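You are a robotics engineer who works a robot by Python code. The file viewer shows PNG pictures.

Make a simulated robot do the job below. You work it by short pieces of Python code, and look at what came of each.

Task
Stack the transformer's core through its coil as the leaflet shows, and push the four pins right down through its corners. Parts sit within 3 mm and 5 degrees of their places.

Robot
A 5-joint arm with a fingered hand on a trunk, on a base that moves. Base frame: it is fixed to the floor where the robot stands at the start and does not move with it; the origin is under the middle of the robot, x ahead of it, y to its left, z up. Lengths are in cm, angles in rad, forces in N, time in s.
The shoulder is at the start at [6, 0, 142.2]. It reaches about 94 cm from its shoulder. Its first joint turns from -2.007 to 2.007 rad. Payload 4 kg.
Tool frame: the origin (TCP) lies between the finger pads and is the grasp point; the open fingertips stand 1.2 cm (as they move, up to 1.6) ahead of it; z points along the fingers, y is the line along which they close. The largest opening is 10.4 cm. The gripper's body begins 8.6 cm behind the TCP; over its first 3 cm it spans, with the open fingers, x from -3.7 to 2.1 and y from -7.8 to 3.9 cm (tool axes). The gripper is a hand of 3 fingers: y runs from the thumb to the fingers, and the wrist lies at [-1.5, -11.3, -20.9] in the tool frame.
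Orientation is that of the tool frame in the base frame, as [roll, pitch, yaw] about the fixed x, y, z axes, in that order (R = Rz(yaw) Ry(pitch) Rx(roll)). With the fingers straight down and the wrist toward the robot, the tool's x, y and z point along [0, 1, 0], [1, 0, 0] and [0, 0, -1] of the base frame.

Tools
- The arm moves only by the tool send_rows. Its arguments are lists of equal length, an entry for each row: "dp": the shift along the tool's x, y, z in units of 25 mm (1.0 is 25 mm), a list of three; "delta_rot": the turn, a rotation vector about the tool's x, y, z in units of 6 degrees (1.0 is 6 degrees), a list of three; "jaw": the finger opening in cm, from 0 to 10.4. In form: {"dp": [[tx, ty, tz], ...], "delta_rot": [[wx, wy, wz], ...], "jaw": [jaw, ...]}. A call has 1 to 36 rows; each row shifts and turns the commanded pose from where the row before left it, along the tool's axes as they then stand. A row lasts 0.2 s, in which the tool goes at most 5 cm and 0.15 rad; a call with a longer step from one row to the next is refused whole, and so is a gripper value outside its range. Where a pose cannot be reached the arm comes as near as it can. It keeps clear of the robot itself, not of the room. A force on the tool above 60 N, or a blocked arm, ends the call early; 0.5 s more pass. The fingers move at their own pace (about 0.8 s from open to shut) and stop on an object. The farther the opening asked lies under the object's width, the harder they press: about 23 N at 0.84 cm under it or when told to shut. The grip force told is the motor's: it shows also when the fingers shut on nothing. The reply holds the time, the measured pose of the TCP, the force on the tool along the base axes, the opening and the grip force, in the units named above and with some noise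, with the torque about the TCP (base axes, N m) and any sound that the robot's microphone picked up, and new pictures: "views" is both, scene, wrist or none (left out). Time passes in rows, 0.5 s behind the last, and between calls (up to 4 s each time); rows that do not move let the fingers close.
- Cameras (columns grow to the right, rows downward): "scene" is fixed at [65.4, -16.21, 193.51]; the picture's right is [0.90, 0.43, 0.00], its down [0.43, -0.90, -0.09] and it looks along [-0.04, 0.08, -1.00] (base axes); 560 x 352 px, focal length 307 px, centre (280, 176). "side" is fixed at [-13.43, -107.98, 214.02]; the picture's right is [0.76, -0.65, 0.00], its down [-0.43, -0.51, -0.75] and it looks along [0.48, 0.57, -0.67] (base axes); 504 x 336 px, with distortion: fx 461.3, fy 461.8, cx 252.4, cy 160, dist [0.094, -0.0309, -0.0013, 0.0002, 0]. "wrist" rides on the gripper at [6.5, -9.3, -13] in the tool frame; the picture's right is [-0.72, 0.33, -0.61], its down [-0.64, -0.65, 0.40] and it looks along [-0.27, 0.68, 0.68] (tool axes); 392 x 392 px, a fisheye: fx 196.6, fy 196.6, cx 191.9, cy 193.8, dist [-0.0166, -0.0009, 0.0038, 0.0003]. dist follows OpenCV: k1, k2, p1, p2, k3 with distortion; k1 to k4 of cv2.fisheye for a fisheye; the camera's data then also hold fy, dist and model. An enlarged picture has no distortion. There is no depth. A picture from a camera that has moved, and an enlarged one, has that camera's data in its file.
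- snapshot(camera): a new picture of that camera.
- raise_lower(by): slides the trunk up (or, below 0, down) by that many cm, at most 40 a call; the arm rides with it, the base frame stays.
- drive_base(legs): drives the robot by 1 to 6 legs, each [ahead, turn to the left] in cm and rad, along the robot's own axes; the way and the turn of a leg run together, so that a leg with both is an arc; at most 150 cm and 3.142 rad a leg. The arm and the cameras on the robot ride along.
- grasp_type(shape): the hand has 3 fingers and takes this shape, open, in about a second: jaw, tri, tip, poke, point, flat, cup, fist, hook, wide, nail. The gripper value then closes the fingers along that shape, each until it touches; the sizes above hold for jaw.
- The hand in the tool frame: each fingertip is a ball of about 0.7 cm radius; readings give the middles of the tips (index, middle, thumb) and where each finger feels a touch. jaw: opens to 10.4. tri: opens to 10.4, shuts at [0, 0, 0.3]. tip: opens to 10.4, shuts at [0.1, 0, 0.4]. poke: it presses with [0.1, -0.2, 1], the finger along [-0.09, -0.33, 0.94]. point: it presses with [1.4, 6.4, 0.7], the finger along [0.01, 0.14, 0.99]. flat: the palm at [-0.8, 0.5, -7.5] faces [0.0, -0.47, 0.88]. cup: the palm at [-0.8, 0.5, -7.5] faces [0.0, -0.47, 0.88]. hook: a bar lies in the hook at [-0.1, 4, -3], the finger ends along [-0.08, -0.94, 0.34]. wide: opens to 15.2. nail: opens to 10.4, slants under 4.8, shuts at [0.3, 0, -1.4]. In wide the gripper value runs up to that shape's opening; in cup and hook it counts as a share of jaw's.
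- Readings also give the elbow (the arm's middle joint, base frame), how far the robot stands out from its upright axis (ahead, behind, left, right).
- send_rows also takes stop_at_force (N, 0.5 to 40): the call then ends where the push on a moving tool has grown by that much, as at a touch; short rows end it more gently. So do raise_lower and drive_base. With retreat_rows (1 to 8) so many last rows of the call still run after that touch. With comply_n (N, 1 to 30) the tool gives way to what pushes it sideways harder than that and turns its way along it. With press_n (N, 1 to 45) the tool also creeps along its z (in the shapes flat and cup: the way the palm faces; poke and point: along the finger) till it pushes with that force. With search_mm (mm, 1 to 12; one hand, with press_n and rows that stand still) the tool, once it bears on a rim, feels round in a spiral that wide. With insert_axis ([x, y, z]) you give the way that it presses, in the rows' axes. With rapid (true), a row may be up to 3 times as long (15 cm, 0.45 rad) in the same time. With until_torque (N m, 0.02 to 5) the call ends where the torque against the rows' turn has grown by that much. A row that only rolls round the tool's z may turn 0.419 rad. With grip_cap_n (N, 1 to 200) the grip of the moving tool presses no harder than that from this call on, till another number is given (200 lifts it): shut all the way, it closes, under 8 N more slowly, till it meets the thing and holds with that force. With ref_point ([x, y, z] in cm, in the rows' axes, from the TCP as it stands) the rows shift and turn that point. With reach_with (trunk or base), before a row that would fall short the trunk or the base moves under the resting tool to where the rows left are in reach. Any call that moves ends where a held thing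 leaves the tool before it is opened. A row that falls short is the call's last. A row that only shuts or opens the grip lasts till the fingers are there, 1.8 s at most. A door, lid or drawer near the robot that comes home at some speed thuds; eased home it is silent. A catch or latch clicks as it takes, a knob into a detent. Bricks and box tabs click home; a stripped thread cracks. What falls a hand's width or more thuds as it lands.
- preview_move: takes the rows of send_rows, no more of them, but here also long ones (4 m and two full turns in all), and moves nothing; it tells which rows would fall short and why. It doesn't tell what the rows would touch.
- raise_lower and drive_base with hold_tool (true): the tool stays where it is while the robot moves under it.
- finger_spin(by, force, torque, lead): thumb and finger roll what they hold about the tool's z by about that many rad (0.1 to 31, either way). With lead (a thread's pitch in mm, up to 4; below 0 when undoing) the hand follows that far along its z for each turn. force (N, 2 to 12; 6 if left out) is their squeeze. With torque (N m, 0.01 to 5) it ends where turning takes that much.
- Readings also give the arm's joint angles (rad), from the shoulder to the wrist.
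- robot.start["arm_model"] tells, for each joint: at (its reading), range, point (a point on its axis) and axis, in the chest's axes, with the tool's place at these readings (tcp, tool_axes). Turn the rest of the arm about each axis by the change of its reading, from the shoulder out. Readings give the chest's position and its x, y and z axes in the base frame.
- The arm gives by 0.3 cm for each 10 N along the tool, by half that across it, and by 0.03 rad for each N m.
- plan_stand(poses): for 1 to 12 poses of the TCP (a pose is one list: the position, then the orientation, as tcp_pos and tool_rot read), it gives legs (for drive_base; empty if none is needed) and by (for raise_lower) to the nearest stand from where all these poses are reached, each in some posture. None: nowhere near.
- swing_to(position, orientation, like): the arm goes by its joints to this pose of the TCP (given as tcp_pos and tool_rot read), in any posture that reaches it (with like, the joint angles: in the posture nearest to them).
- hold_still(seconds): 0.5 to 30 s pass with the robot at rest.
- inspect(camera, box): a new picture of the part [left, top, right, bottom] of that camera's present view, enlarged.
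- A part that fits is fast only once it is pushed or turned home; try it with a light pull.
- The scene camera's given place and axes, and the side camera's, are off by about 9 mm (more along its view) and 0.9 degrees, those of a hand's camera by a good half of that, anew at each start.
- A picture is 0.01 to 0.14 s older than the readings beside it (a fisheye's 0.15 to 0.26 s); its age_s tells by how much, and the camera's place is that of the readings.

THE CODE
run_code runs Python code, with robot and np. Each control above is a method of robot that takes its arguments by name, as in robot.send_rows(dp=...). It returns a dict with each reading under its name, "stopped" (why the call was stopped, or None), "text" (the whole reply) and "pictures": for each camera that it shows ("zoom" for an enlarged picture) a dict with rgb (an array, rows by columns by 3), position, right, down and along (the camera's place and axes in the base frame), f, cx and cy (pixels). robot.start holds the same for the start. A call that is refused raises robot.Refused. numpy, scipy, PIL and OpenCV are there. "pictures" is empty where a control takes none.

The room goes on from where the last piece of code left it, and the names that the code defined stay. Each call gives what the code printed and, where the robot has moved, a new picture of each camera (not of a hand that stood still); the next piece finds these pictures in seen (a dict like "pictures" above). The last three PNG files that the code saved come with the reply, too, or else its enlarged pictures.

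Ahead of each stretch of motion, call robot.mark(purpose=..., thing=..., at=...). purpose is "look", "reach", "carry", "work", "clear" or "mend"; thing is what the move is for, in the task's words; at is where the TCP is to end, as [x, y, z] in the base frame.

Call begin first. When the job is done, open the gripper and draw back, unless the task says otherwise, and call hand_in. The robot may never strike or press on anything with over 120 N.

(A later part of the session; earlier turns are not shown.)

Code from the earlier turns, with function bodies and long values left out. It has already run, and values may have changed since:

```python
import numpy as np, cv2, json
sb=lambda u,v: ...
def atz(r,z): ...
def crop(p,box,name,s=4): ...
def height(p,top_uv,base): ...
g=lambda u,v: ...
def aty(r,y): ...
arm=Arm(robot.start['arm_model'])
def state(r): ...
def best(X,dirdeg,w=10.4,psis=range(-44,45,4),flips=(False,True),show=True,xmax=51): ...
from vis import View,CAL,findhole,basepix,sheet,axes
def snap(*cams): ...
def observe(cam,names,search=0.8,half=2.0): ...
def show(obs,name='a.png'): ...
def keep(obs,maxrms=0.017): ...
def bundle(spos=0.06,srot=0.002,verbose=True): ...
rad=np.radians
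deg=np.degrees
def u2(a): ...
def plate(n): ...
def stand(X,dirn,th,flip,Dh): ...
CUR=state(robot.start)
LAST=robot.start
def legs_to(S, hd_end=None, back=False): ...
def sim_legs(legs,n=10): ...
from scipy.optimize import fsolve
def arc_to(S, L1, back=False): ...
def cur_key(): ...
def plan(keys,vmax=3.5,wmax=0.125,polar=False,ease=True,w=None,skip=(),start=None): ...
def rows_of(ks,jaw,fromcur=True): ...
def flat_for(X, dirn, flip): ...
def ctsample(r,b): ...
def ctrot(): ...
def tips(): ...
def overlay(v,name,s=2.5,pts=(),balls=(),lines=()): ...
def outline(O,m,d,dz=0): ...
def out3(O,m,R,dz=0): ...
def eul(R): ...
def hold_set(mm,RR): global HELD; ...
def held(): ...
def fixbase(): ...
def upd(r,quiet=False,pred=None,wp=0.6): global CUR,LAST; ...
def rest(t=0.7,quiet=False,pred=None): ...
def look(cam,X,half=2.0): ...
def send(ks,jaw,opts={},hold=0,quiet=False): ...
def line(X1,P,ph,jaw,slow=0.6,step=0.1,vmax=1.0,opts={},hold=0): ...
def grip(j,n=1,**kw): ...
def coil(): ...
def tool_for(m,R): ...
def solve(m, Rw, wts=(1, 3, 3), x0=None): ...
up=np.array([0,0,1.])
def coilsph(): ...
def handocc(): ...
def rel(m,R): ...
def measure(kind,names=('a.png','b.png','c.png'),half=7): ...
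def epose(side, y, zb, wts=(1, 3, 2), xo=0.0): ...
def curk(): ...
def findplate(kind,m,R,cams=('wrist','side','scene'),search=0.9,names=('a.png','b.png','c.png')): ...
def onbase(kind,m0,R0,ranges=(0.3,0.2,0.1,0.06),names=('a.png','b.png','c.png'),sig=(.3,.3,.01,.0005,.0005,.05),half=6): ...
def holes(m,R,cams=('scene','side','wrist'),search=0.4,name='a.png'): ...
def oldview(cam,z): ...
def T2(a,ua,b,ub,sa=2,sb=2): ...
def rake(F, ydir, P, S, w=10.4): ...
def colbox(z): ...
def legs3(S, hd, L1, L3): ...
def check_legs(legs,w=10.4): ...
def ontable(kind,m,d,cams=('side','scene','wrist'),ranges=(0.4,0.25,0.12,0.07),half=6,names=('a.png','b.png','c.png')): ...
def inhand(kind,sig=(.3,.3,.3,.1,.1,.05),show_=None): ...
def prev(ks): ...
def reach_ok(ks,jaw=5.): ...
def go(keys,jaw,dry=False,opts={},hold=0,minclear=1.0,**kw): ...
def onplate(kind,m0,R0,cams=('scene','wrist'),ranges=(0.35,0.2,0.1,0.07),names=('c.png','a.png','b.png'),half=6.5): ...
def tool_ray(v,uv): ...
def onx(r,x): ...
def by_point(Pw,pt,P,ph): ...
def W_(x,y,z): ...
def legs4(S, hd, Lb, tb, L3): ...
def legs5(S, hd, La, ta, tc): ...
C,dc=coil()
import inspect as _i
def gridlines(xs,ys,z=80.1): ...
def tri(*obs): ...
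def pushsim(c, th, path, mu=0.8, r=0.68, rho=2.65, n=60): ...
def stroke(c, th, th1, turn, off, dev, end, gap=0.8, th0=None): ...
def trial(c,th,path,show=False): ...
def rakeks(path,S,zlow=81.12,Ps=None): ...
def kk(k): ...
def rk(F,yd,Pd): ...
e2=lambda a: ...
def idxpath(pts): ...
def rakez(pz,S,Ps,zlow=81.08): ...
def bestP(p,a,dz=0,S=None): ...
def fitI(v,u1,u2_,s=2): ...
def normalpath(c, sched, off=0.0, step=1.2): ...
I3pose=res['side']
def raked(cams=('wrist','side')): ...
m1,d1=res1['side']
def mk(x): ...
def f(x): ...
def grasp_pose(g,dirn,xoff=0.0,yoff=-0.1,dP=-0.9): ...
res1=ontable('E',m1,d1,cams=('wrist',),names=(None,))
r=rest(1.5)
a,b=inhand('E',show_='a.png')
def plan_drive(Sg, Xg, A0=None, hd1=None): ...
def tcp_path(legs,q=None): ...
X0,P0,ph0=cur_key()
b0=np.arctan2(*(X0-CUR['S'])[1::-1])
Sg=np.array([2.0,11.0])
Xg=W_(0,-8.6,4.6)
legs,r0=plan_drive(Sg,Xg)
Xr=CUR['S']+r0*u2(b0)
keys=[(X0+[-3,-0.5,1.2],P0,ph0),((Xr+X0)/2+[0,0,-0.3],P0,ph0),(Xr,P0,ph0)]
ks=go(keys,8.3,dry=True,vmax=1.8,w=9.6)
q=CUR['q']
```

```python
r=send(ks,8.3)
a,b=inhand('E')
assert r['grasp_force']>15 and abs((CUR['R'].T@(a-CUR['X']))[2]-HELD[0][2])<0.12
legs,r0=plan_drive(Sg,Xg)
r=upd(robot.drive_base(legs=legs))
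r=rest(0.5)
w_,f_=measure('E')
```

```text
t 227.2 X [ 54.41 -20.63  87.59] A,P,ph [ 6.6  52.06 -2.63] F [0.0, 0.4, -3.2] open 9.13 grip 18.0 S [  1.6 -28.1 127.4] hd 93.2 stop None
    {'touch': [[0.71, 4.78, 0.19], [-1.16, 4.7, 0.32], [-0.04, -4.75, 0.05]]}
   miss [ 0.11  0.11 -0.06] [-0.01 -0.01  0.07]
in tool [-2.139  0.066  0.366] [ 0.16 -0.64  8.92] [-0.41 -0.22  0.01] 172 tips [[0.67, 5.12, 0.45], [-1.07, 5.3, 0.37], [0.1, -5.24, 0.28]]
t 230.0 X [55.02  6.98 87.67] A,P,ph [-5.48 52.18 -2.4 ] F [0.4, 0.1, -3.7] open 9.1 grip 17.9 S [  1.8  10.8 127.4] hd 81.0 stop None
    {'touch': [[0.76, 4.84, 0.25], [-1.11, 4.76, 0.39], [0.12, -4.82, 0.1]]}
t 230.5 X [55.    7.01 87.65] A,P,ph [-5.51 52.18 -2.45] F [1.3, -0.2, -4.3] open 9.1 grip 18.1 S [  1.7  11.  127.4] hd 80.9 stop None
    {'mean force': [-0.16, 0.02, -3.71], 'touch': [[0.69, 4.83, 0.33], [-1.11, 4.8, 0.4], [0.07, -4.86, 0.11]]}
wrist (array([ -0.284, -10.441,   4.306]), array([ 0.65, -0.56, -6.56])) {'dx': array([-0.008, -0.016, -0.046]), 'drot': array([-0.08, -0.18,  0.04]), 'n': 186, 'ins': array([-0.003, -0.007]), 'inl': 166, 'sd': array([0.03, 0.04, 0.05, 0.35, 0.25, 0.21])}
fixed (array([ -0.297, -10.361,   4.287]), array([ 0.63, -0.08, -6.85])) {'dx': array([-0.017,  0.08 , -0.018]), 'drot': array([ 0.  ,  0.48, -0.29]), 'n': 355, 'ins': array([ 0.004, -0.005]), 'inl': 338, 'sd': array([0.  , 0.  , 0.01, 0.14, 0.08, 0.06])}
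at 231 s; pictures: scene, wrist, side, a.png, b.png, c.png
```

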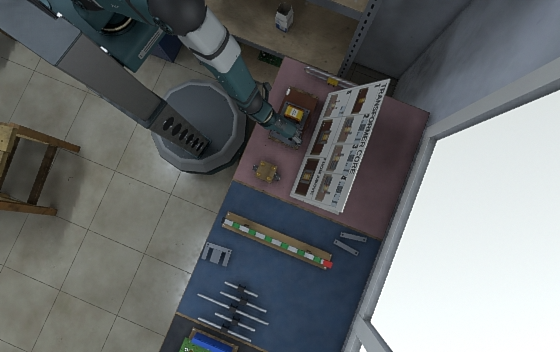

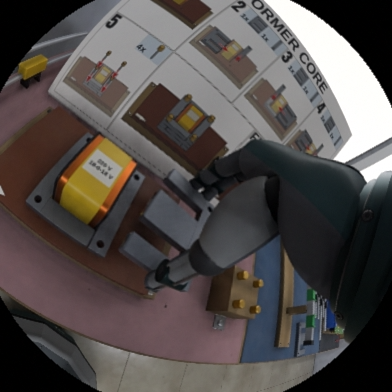

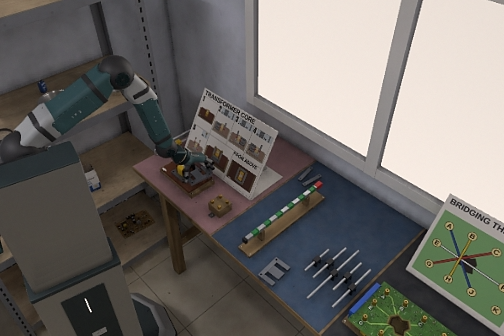

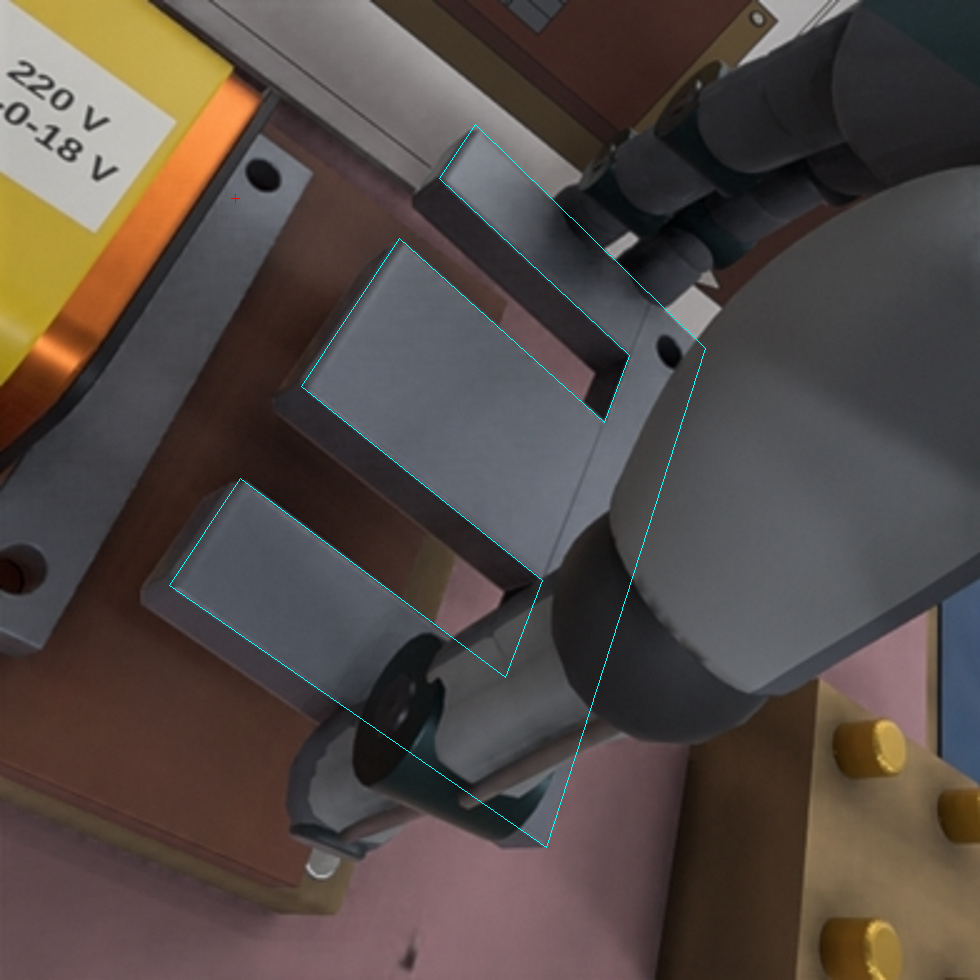

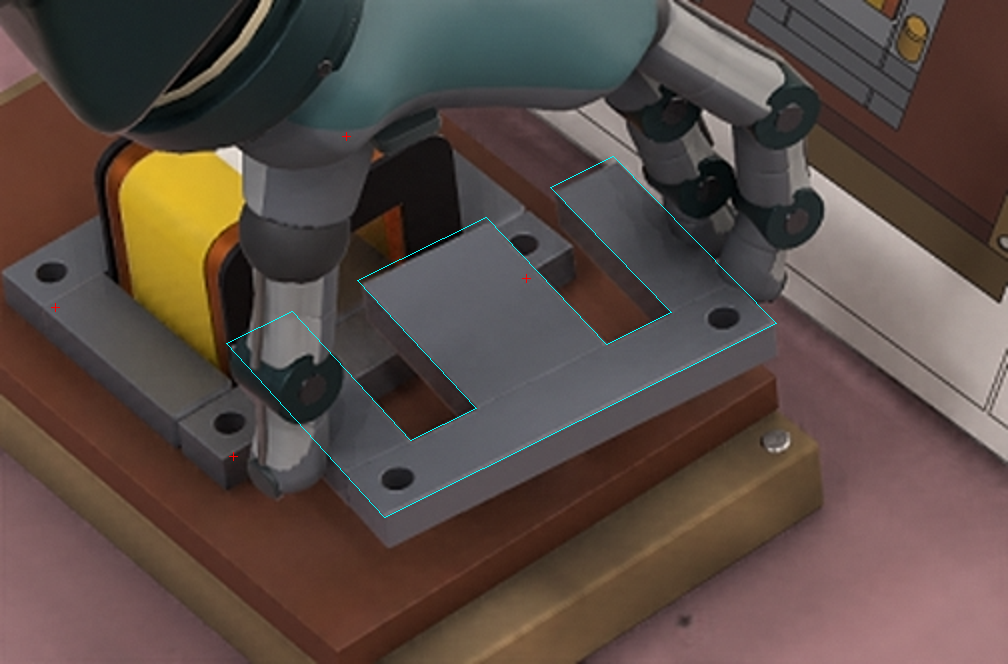

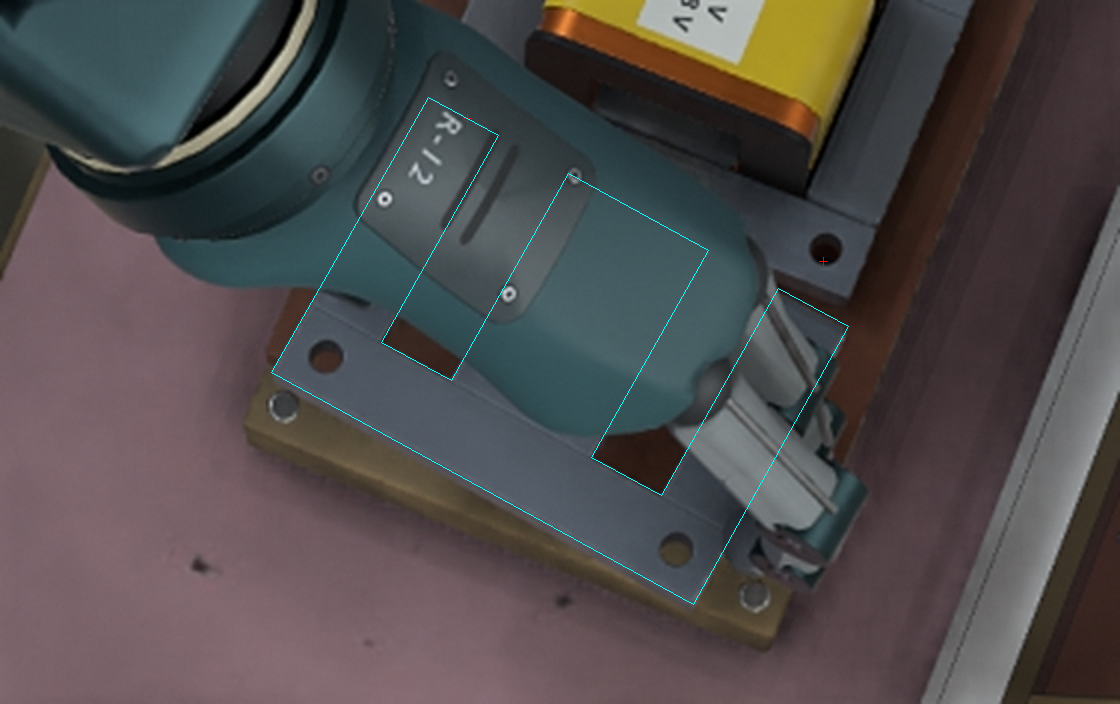

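```python
hold_set(*f_)
seq=[(10.1,2.9),(9.5,2.1),(8.9,1.5),(8.4,1.25)]
ks=[epose(-1,y,z) for y,z in seq]; print([k['err'].tolist() for k in ks],[round(float(deg(k['ph'])),1) for k in ks])
print([epose(-1,y,1.2)['err'].tolist() for y in (7,5,3.3)])
assert all(k['ok'] for k in ks)
r=send([curk()]+ks,8.3)
w_,f_=measure('E')
```

```text
[[-3.74, 0.07, -0.68], [-3.34, 0.06, -0.6], [-2.93, 0.04, -0.53], [-2.59, 0.04, -0.47]] [-9.6, -8.9, -8.2, -7.7]
[[-1.64, 0.02, -0.29], [-0.28, 0.0, -0.05], [0.88, -0.0, 0.16]]
t 231.8 X [54.91  8.99 85.64] A,P,ph [-3.25 52.05 -7.68] F [0.4, -0.1, -3.6] open 9.11 grip 18.1 S [  1.7  11.  127.4] hd 80.9 stop None
    {'touch': [[0.69, 4.77, 0.21], [-1.11, 4.83, 0.37], [0.04, -4.82, 0.1]]}
   miss [ 0.01 -0.01 -0.03] [ 0.01 -0.02  0.  ]
wrist (array([-0.041, -8.454,  2.477]), array([-3.14, -0.35, -0.16])) {'dx': array([ 0.006, -0.051,  0.077]), 'drot': array([-0.54, -0.39,  0.3 ]), 'n': 178, 'ins': array([-0.005, -0.01 ]), 'inl': 162, 'sd': array([0.04, 0.04, 0.05, 0.34, 0.23, 0.22])}
fixed (array([-0.039, -8.504,  2.369]), array([-2.9 , -0.17, -0.21])) {'dx': array([ 0.005, -0.049, -0.108]), 'drot': array([ 0.23,  0.2 , -0.05]), 'n': 373, 'ins': array([-0.003, -0.009]), 'inl': 363, 'sd': array([0.  , 0.  , 0.01, 0.13, 0.08, 0.05])}
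at 232 s; pictures: scene, wrist, side, a.png, b.png, c.png
```

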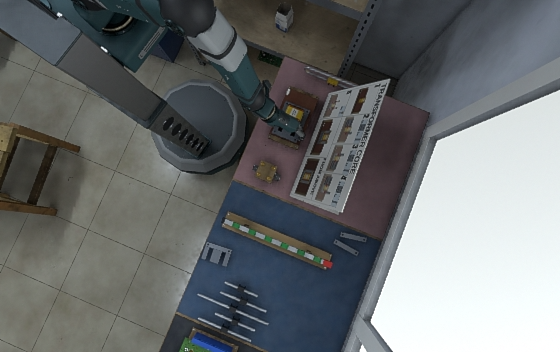

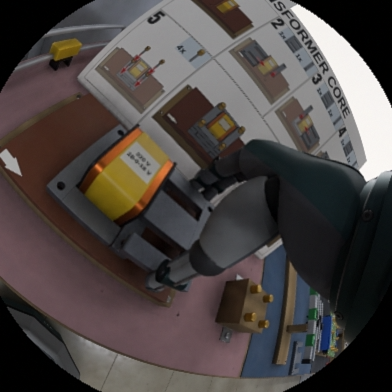

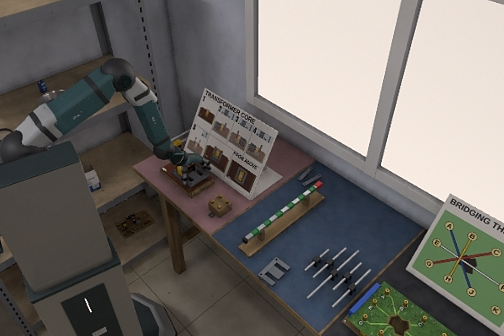

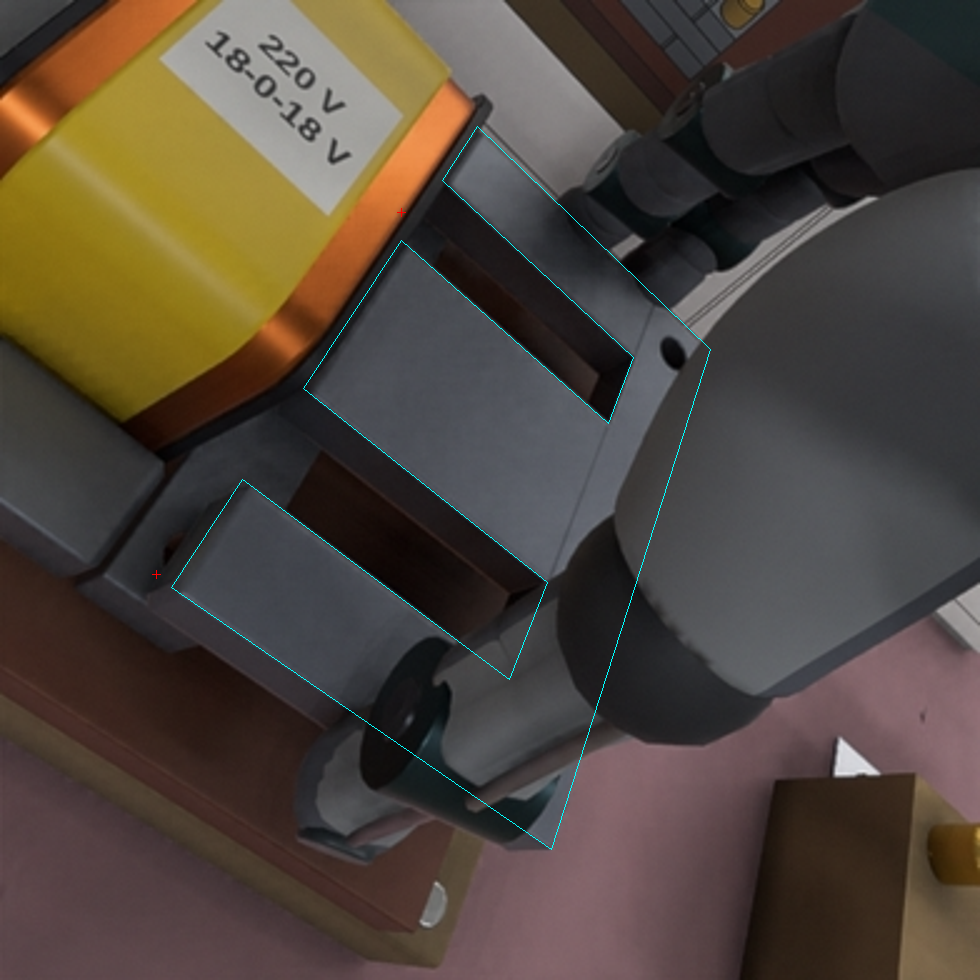

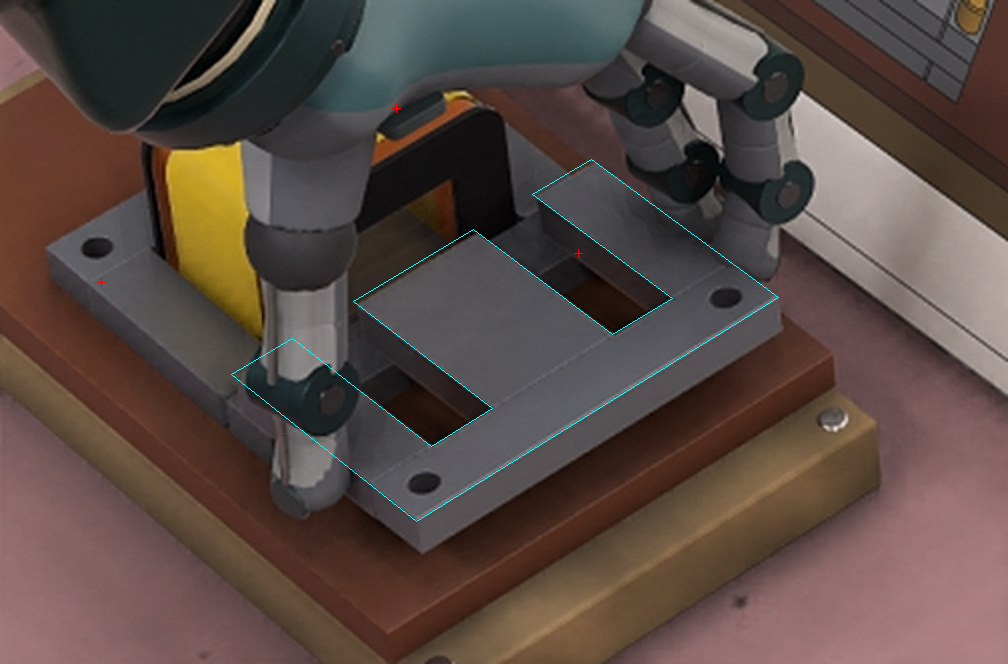

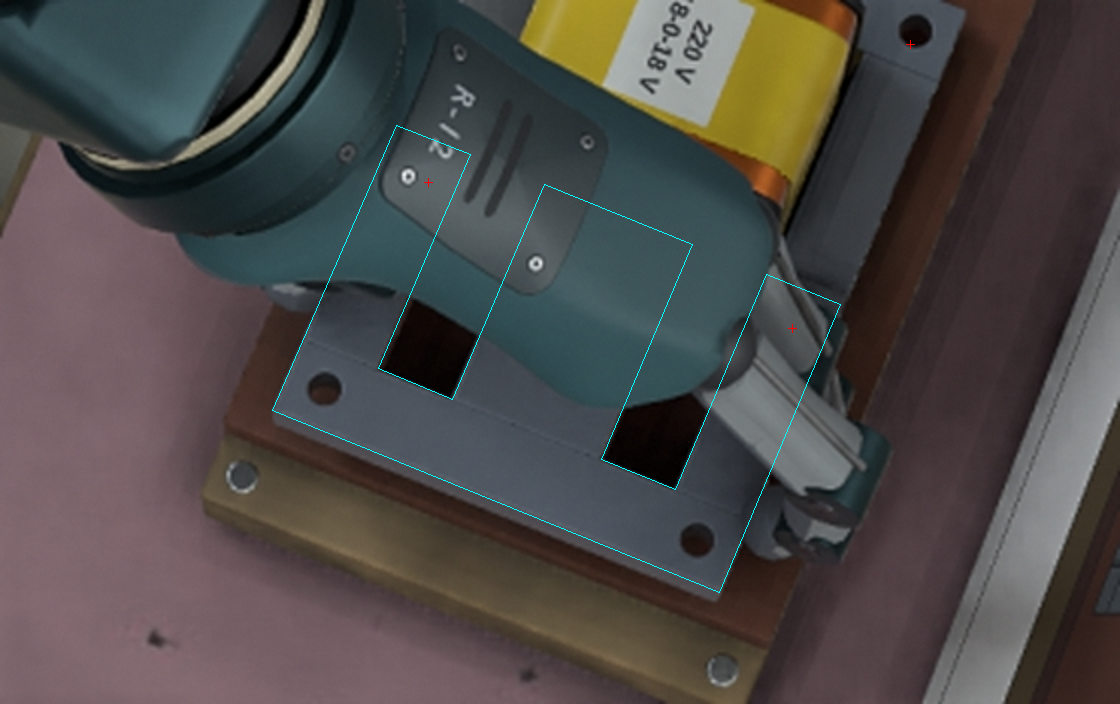

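```python
hold_set(*f_)
seq=[(y,1.2) for y in [8.25,8.0,7.85,7.7,7.5]+list(np.arange(7.15,3.7,-0.38))+[3.5,3.35]]
ks=[epose(-1,y,z) for y,z in seq]; assert all(k['ok'] for k in ks); print(len(ks))
robot.mark(purpose='carry',thing='E plate for layer 2',at=[float(x) for x in ks[-1]['X']])
r=send([curk()]+ks,8.3,opts=dict(stop_at_force=4))
w_,f_=measure('E')
```

```text
17
t 235.6 X [54.65 14.11 85.52] A,P,ph [ 1.88 52.5  -1.65] F [0.0, 0.3, -2.5] open 9.18 grip 17.9 S [  1.7  11.  127.4] hd 80.9 stop None
    {'touch': [[0.7, 4.74, 0.2], [-1.08, 4.8, 0.39], [0.12, -4.79, 0.1]]}
   miss [-0.02 -0.02 -0.05] [0.   0.03 0.01]
wrist (array([-0.149, -3.095,  2.396]), array([ 2.59, -0.07, -0.11])) {'dx': array([-0.168,  0.25 ,  0.294]), 'drot': array([ 1.79,  0.  , -0.26]), 'n': 126, 'ins': array([0.011, 0.013]), 'inl': 100, 'sd': array([0.04, 0.04, 0.06, 0.43, 0.28, 0.22])}
fixed (array([-0.183, -3.068,  2.376]), array([ 2.56, -0.05, -0.03])) {'dx': array([-0.035,  0.025, -0.02 ]), 'drot': array([-0.03,  0.02,  0.08]), 'n': 110, 'ins': array([0.026, 0.001]), 'inl': 75, 'sd': array([0.01, 0.01, 0.02, 0.16, 0.12, 0.09])}
at 236 s; pictures: scene, wrist, side, a.png, b.png, c.png
```

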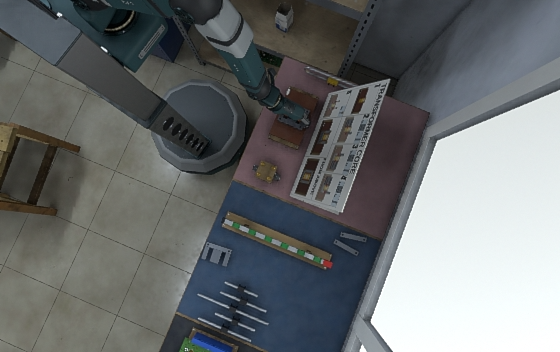

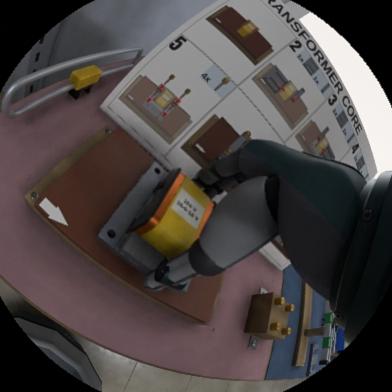

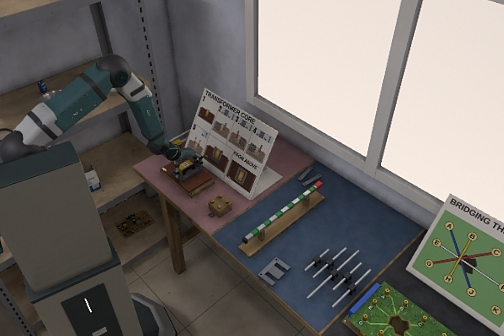

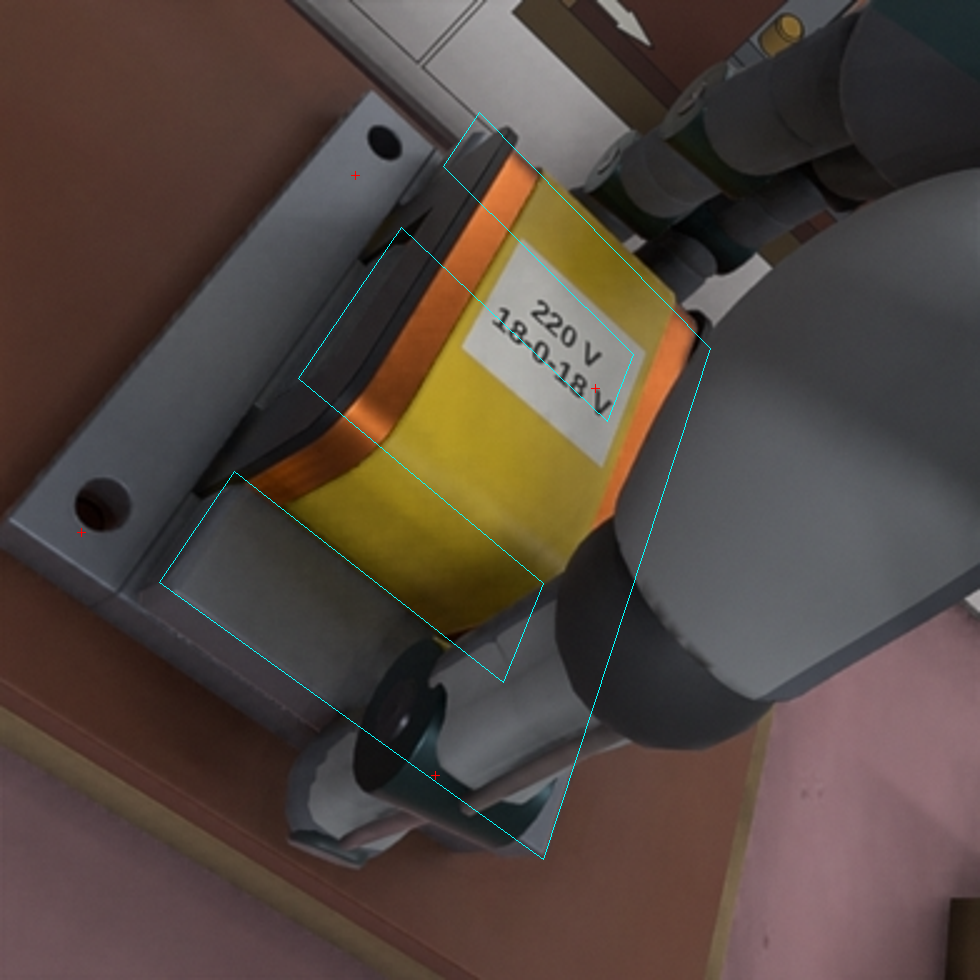

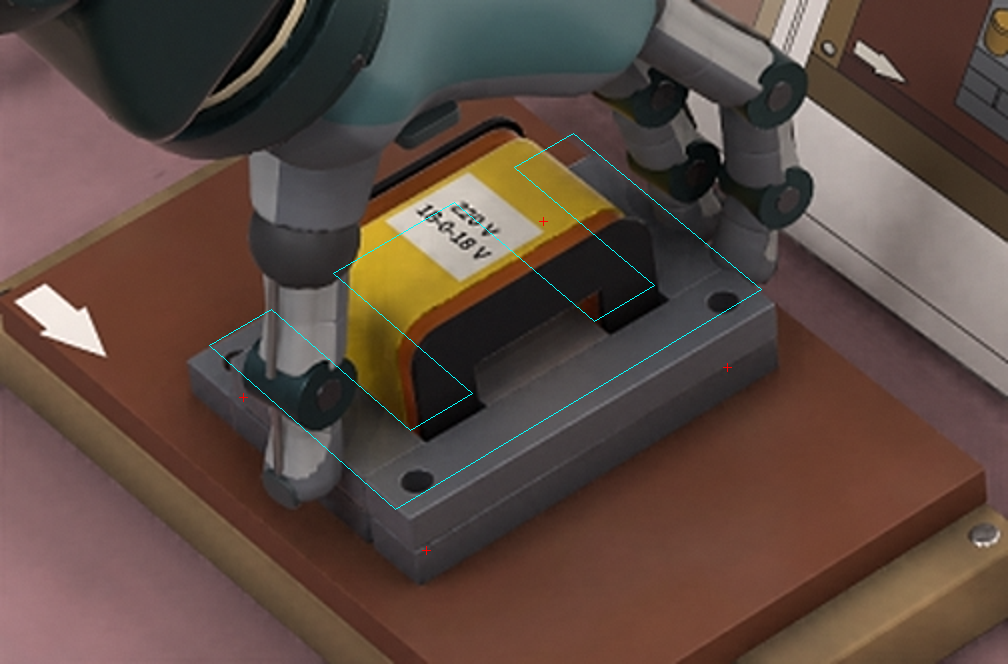

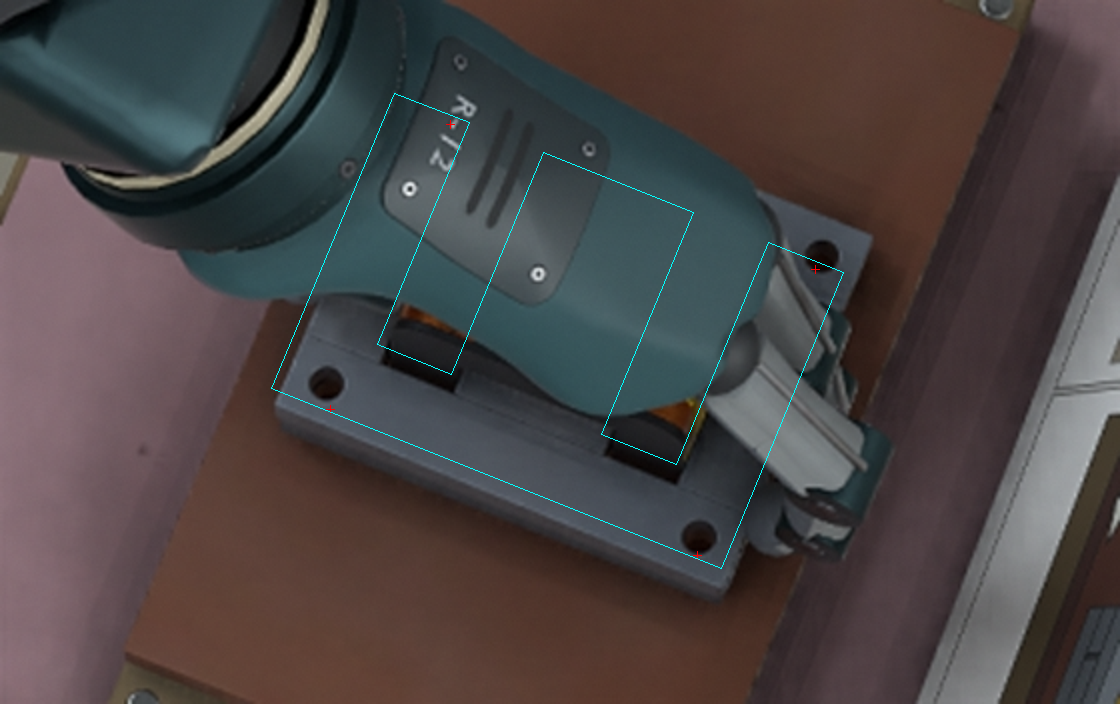

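```python
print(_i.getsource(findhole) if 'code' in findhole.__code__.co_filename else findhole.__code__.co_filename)
def tri_rays(obs):
    A=np.zeros((3,3)); b=np.zeros(3); RR=[]
    for o,X in obs:
        d=(X-o)/np.linalg.norm(X-o); M=np.eye(3)-np.outer(d,d); A+=M; b+=M@o; RR.append((M,o))
    X=np.linalg.solve(A,b); return X,max(np.linalg.norm(M@(X-o)) for M,o in RR)
def holes3(m,R,search=0.35,name='a.png',cams=('scene','side')):
    it=[]; out=[]
    for sx in (-4,4):
        X=m+R[:,0]*sx; obs=[]
        for c in cams:
            v=look(c,X,2.0); f=findhole(v,X,search=search) if v else None
            if f:
                it.append(dict(v=v,k=str(sx),**f)); print('  ',sx,c,rel(f['C'],np.eye(3))[0],'rms',round(f['rms'],3),'con',round(f['con'],2)); obs.append((v.pose()[0],f['C']))
        if len(obs)>1: Xh,e=tri_rays(obs); print(sx,'tri',rel(Xh,np.eye(3))[0],round(e,3)); out.append(Xh)
    if name: show(it,name)
    return out
print(rel(*held()))
hh=holes3(*held())
```

```text
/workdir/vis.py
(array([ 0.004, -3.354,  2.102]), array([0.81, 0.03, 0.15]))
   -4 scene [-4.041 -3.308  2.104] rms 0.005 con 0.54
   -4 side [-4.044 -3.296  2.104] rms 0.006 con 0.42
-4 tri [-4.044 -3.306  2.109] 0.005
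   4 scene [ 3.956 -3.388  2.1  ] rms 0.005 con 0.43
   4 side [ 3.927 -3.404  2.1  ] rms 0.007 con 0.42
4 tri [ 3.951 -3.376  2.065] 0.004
at 236 s; pictures: a.png
```

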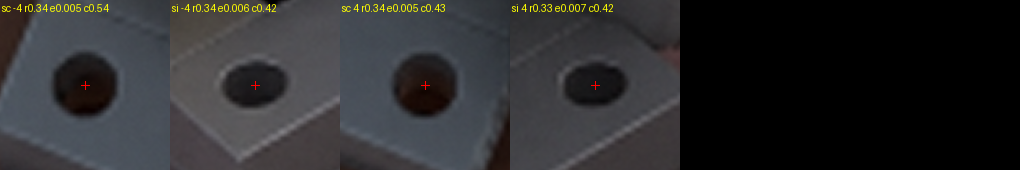

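```python
def pose_from_holes(hh,Rprev):
    m=(hh[0]+hh[1])/2; x=(hh[1]-hh[0]); x/=np.linalg.norm(x); y=Rprev[:,1]-x*(Rprev[:,1]@x); y/=np.linalg.norm(y); return m,np.c_[x,y,np.cross(x,y)]
hold_set(*pose_from_holes(hh,held()[1]))
ks=[solve(W_(0,-3.2,z),Rz(dc),(1,3,4)) for z in (2.04,1.95,1.87,1.80)]; print([k['err'] for k in ks])
r=send([curk()]+ks,8.3,opts=dict(stop_at_force=5))
r=rest(0.5)
hh=holes3(*held())
```

```text
[array([ 0.51, -0.  ,  0.02]), array([ 0.51, -0.  ,  0.02]), array([ 0.51, -0.  ,  0.02]), array([ 0.51, -0.  ,  0.02])]
t 237.3 X [54.69 14.29 85.28] A,P,ph [ 2.19 52.11 -1.92] F [-0.8, 0.3, -0.7] open 9.18 grip 18.2 S [  1.7  11.  127.4] hd 80.9 stop stopped in row 4: the force on the tool changed by as much as was asked; the commanded pose now lies on the row's line, as far along as the tool got
    {'touch': [[0.68, 4.78, 0.24], [-1.08, 4.86, 0.42], [-0.02, -4.79, 0.22]]}
   miss [0.02 0.03 0.06] [ 0.12 -0.06  0.  ]
t 237.8 X [54.69 14.29 85.28] A,P,ph [ 2.19 52.11 -1.92] F [-1.2, -0.1, -0.9] open 9.18 grip 18.1 S [  1.7  11.  127.4] hd 80.9 stop None
    {'mean force': [-0.4, 0.84, -1.17], 'touch': [[0.72, 4.84, 0.23], [-1.09, 4.8, 0.36], [0.02, -4.85, 0.08]]}
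   -4 scene [-3.935 -3.195  1.849] rms 0.007 con 0.53
   -4 side [-3.834 -3.092  1.849] rms 0.005 con 0.39
-4 tri [-3.919 -3.234  2.005] 0.002
   4 scene [ 4.073 -3.121  1.858] rms 0.006 con 0.47
   4 side [ 4.165 -3.026  1.858] rms 0.006 con 0.39
4 tri [ 4.077 -3.159  2.004] 0.002
at 238 s; pictures: scene, wrist, side, a.png
```

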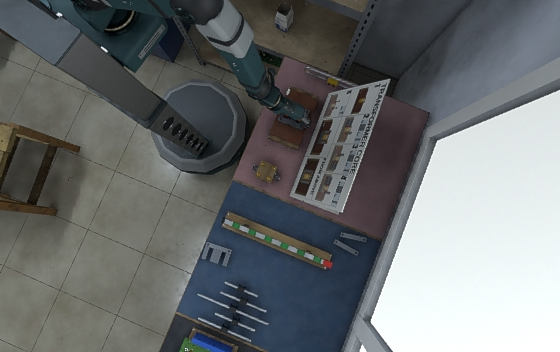

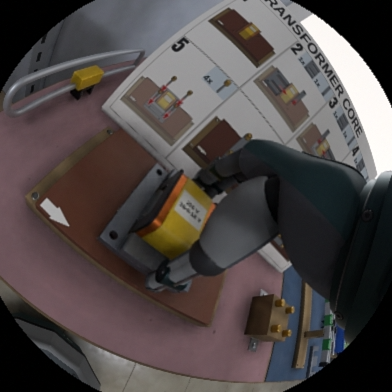

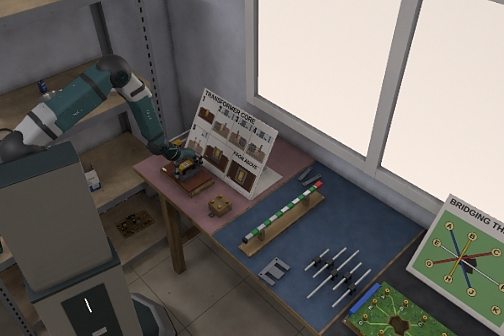

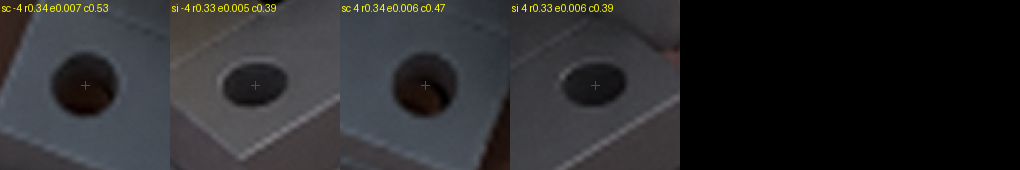

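```python
snap('side','scene')
v=look('side',W_(-4.3,-3.6,1.0),2.2); print(v.rgb.shape)
L=[np.linspace(W_(-4.8,-4,z),W_(-4.3,-4,z),5) for z in (0,1,2)]+[np.linspace(W_(-4.8,-4,z),W_(-4.8,-3.5,z),5) for z in (0,1,2)]
overlay(v,'a.png',2,lines=L)
v=look('side',W_(4.0,-3.6,1.0),2.2)
L=[np.linspace(W_(4.8,-4,z),W_(4.3,-4,z),5) for z in (0,1,2)]
overlay(v,'b.png',2,lines=L)
v=look('wrist',W_(-4.3,2.5,1.0),2.5)
L=[np.linspace(W_(-4.8,4,z),W_(-4.8,3.5,z),5) for z in (0,1)]+[np.linspace(W_(-4.8,2.0,z),W_(-4.8,1.5,z),5) for z in (0,1,2)]
overlay(v,'c.png',2.5,lines=L)
```

```text
(332, 504, 3)
at 238 s; pictures: a.png, b.png, c.png
```

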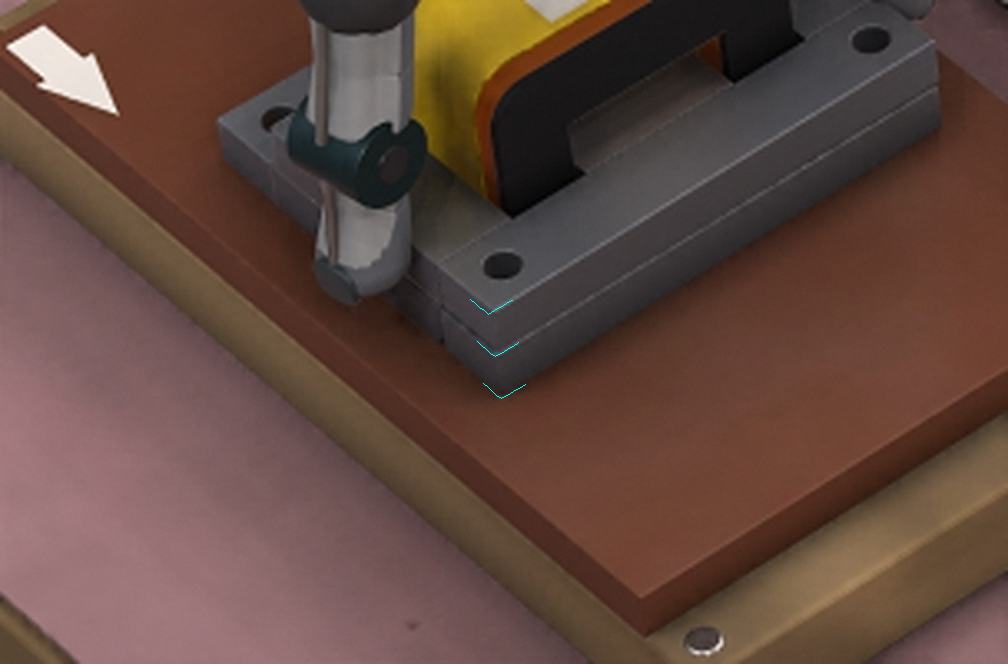

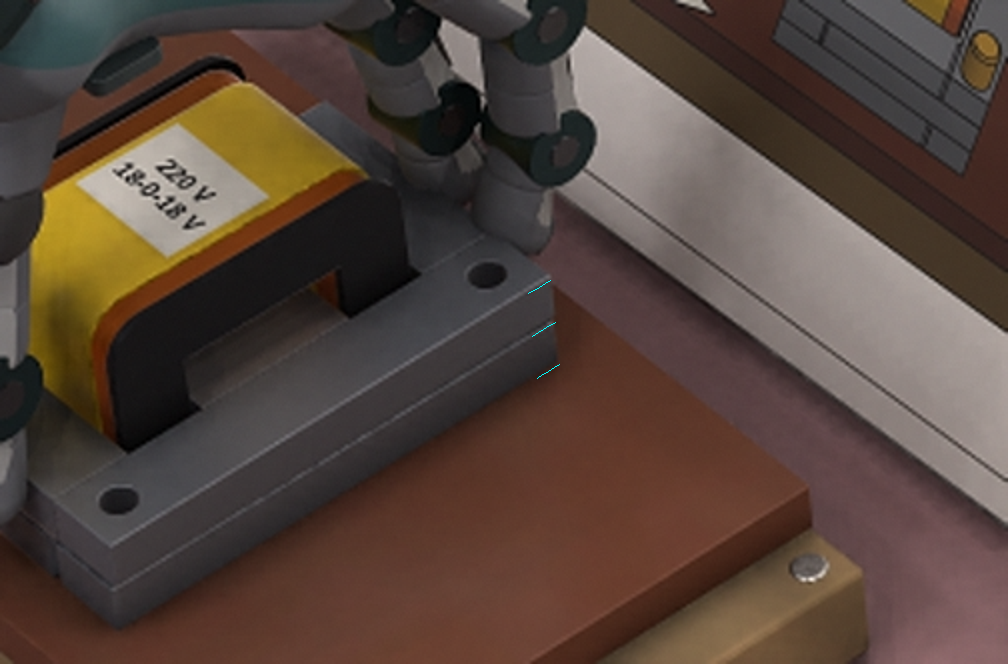

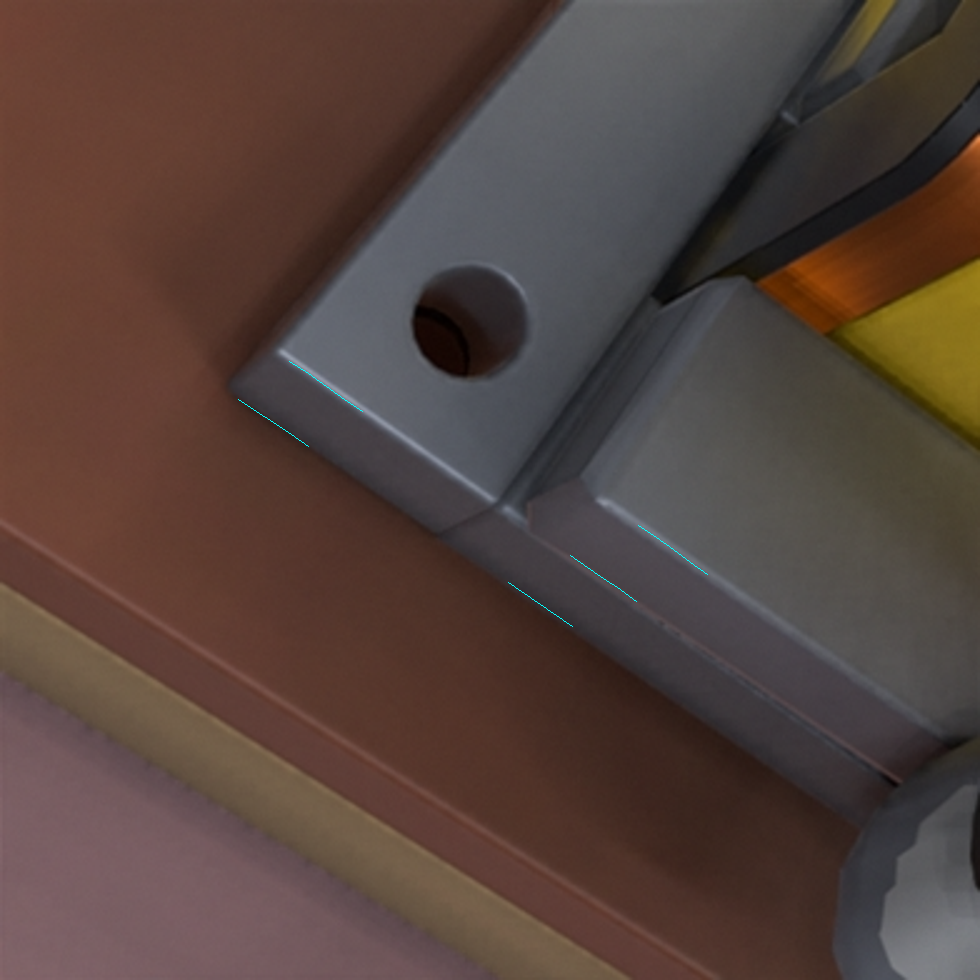

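```python
TH=1.0
hold_set(*pose_from_holes(hh,Rz(dc)))
k=solve(W_(0.01,-3.21,2.02),Rz(dc+rad(0.05)),(1,3,6)); print(k['err'],(k['X']-CUR['X']).round(3))
r=send([curk(),k],8.3,hold=1)
hh=holes3(*held())
```

```text
[ 0.24 -0.    0.  ] [-0.05  -0.017  0.025]
t 238.2 X [54.62 14.27 85.31] A,P,ph [ 2.05 52.13 -1.48] F [-0.5, 0.0, -1.8] open 9.18 grip 17.5 S [  1.7  11.  127.4] hd 80.9 stop None
    {'touch': [[0.7, 4.82, 0.29], [-1.12, 4.77, 0.36], [0.0, -4.81, 0.02]]}
   miss [-0.11  0.03  0.02] [ 0.03  0.03 -0.  ]
   -4 scene [-3.971 -3.195  2.024] rms 0.005 con 0.52
   -4 side [-4.008 -3.192  2.024] rms 0.005 con 0.41
-4 tri [-3.984 -3.177  1.993] 0.013
   4 scene [ 4.029 -3.126  2.02 ] rms 0.005 con 0.49
   4 side [ 3.991 -3.138  2.02 ] rms 0.009 con 0.41
4 tri [ 4.021 -3.109  1.979] 0.009
at 238 s; pictures: scene, wrist, side, a.png
```

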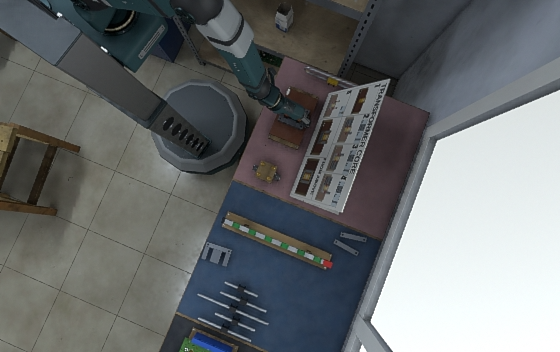

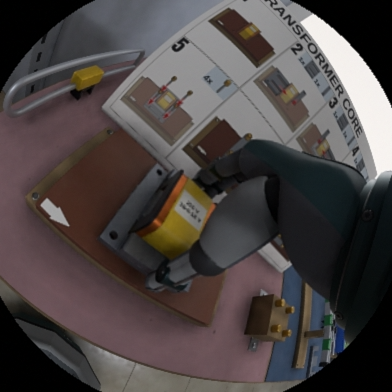

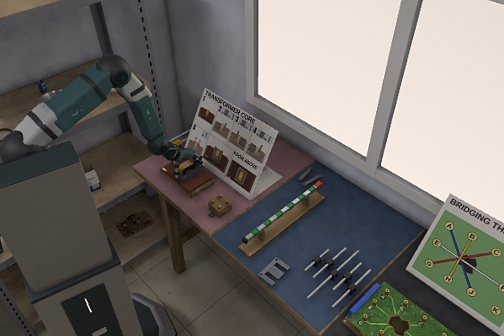

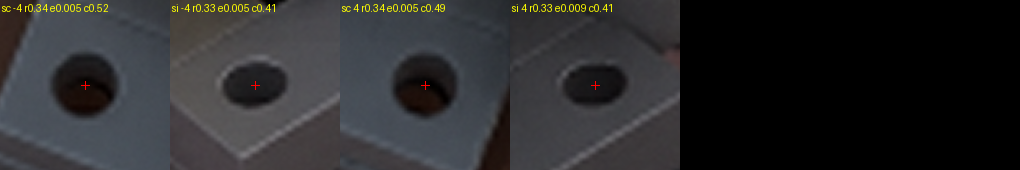

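```python
hold_set(*pose_from_holes(hh,Rz(dc)))
k=solve(W_(0.015,-3.2,1.95),Rz(dc-rad(0.1)),(1,3,6))
r=send([curk(),k],8.3,hold=1)
robot.mark(purpose='clear',thing='E plate for layer 2',at=[float(x) for x in CUR['X']+[0,-1,6]])
r=grip(10.4,1)
m2=held()
hh=holes3(W_(0,-3.2,2.0),Rz(dc))
print(LAST['fingertips'],[rel(t,np.eye(3))[0] for t in tips()])
```

```text
t 238.9 X [54.62 14.22 85.29] A,P,ph [ 1.96 52.07 -0.91] F [0.2, 0.4, -1.8] open 9.18 grip 17.8 S [  1.7  11.  127.4] hd 80.9 stop None
    {'touch': [[0.75, 4.88, 0.21], [-1.16, 4.77, 0.34], [-0.02, -4.77, 0.13]]}
   miss [-0.09  0.04  0.04] [-0.    0.03  0.04]
t 240.3 X [54.62 14.24 85.29] A,P,ph [ 2.04 52.15 -0.91] F [-0.5, -0.9, 0.4] open 9.49 grip 0.0 S [  1.7  11.  127.4] hd 80.9 stop None
    {'mean force': [-0.05, 0.22, -0.44]}
   -4 scene [-4.032 -3.19   2.   ] rms 0.006 con 0.54
   -4 side [-4.034 -3.184  2.   ] rms 0.007 con 0.41
-4 tri [-4.033 -3.188  2.002] 0.003
   4 scene [ 3.965 -3.2    2.   ] rms 0.006 con 0.49
   4 side [ 3.964 -3.194  2.   ] rms 0.006 con 0.41
4 tri [ 3.964 -3.198  2.002] 0.003
[[0.59, 5.82, 0.24], [-1.09, 5.9, 0.35], [-0.02, -5.92, 0.1]] [array([ 5.758, -0.498,  2.129]), array([ 5.825, -2.179,  2.036]), array([-5.987, -1.006,  2.102])]
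at 241 s; pictures: scene, wrist, side, a.png
```

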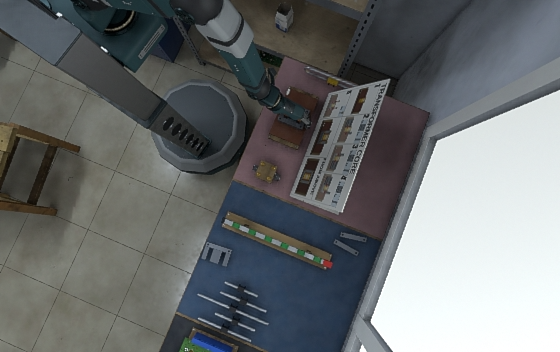

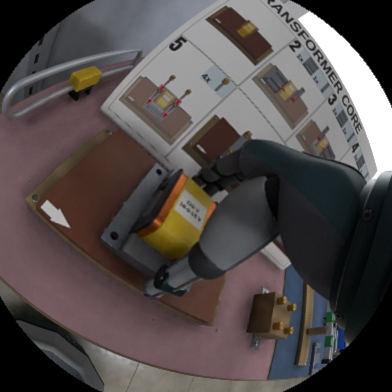

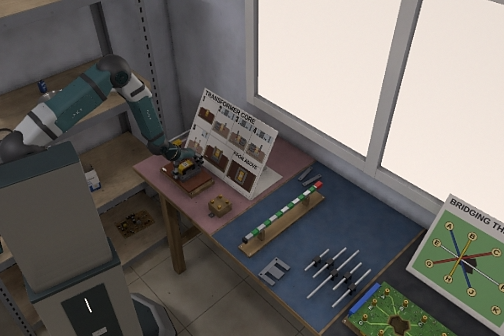

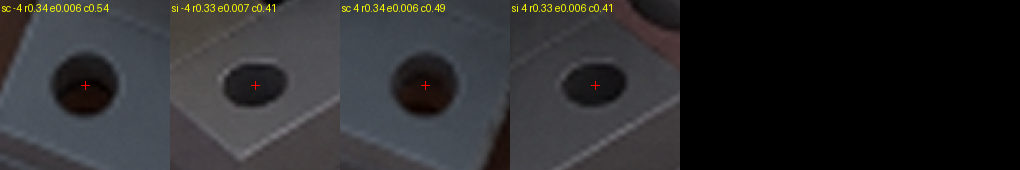

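```python
ENV['core']=(W_(0,0,1.5),Rz(dc),(4.8,4.0,1.5))
X0,P0,ph0=cur_key(); S=CUR['S']
cI3,tI3=I3pose; Sp=np.array([17.5,-33.0,S[2]])
legs=arc_to(Sp,-16,back=True); print(legs)
hdp=CUR['hd']+legs[0][1]
A_rel=np.arctan2(*(cI3-Sp)[1::-1])-hdp
Xe=S+47*u2(CUR['hd']+A_rel); Xe[2]=99
keys=[(X0+[0,0,2.5],P0,ph0),(X0+[-1.5,-1.5,7.5],P0,rad(3)),(Xe,P0,rad(13))]
ks=go(keys,10.4,dry=True,w=10.4,vmax=3.5,skip=('core',),polar=True)
print([clear(k,10.4,('core',)) for k in ks[:6]])
q=CUR['q']; CUR['q']=ks[-1]['q']; print(check_legs(legs)); print(tcp_path(legs).round(1)); CUR['q']=q
for z in (127,122,119):
    P,ph,psi=arm.flat(rad(9.3)); k=arm.ik(cI3+[0,0,.2],P,ph,np.array([*Sp[:2],z]),hdp); print(z,k['ok'],k['D'].round(1),k['q'].round(2),deg(k['A']+psi).round(1),clear(k,10.4))
```

```text
[[-16.0, 0.7032192411497277], [-32.517234747581945, 0.0]]
{'n': 12, 'ok': False, 'clear': (0.9, 'coil'), 'zmin': np.float64(85.29), 'Dmax': np.float64(46.5), 'q': array([ 1.99,  0.61,  0.  ,  2.28,  0.  , -0.41,  0.23])}
PREVIEW would fall short: row 12 (row 12: joint 1 at its end (1 is at the shoulder); short by 1.4 cm and 0.035 rad; no clear posture reaches the last pose from here; with reach_with the robot looks for a place from which the rows are in reach)
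[(0.9, 'coil'), (1.2, 'coil'), (3.2, 'coil'), (5.6, 'coil'), (8.3, 'coil'), (11.3, 'coil')]
{'arm': (11.0, 'leaflet'), 'shelf': 10.2, 'col': 4.8, 'leg': 25.4, 'S': array([ 17.5 , -33.  , 127.38]), 'hd': 121.2, 'tcp': array([ 63.8, -24.9,  99. ])}
[[ 44.  -10.   99. ]
 [ 45.4  -7.   99. ]
 [ 46.4  -3.8  99. ]
 [ 46.9  -0.5  99. ]
 [ 47.    2.9  99. ]
 [ 50.3  -2.7  99. ]
 [ 53.7  -8.3  99. ]
 [ 57.1 -13.8  99. ]
 [ 60.4 -19.4  99. ]
 [ 63.8 -24.9  99. ]]
127 False 68.8 [1.97 1.67 0.   0.55 0.   0.26 0.27] -4.0 (2.1, 'rail')
122 False 67.1 [1.97 1.49 0.   0.77 0.   0.22 0.27] -4.0 (2.1, 'rail')
119 False 66.3 [1.97 1.4  0.   0.85 0.   0.23 0.27] -4.0 (2.1, 'rail')
at 243 s; pictures: scene, wrist, side
```

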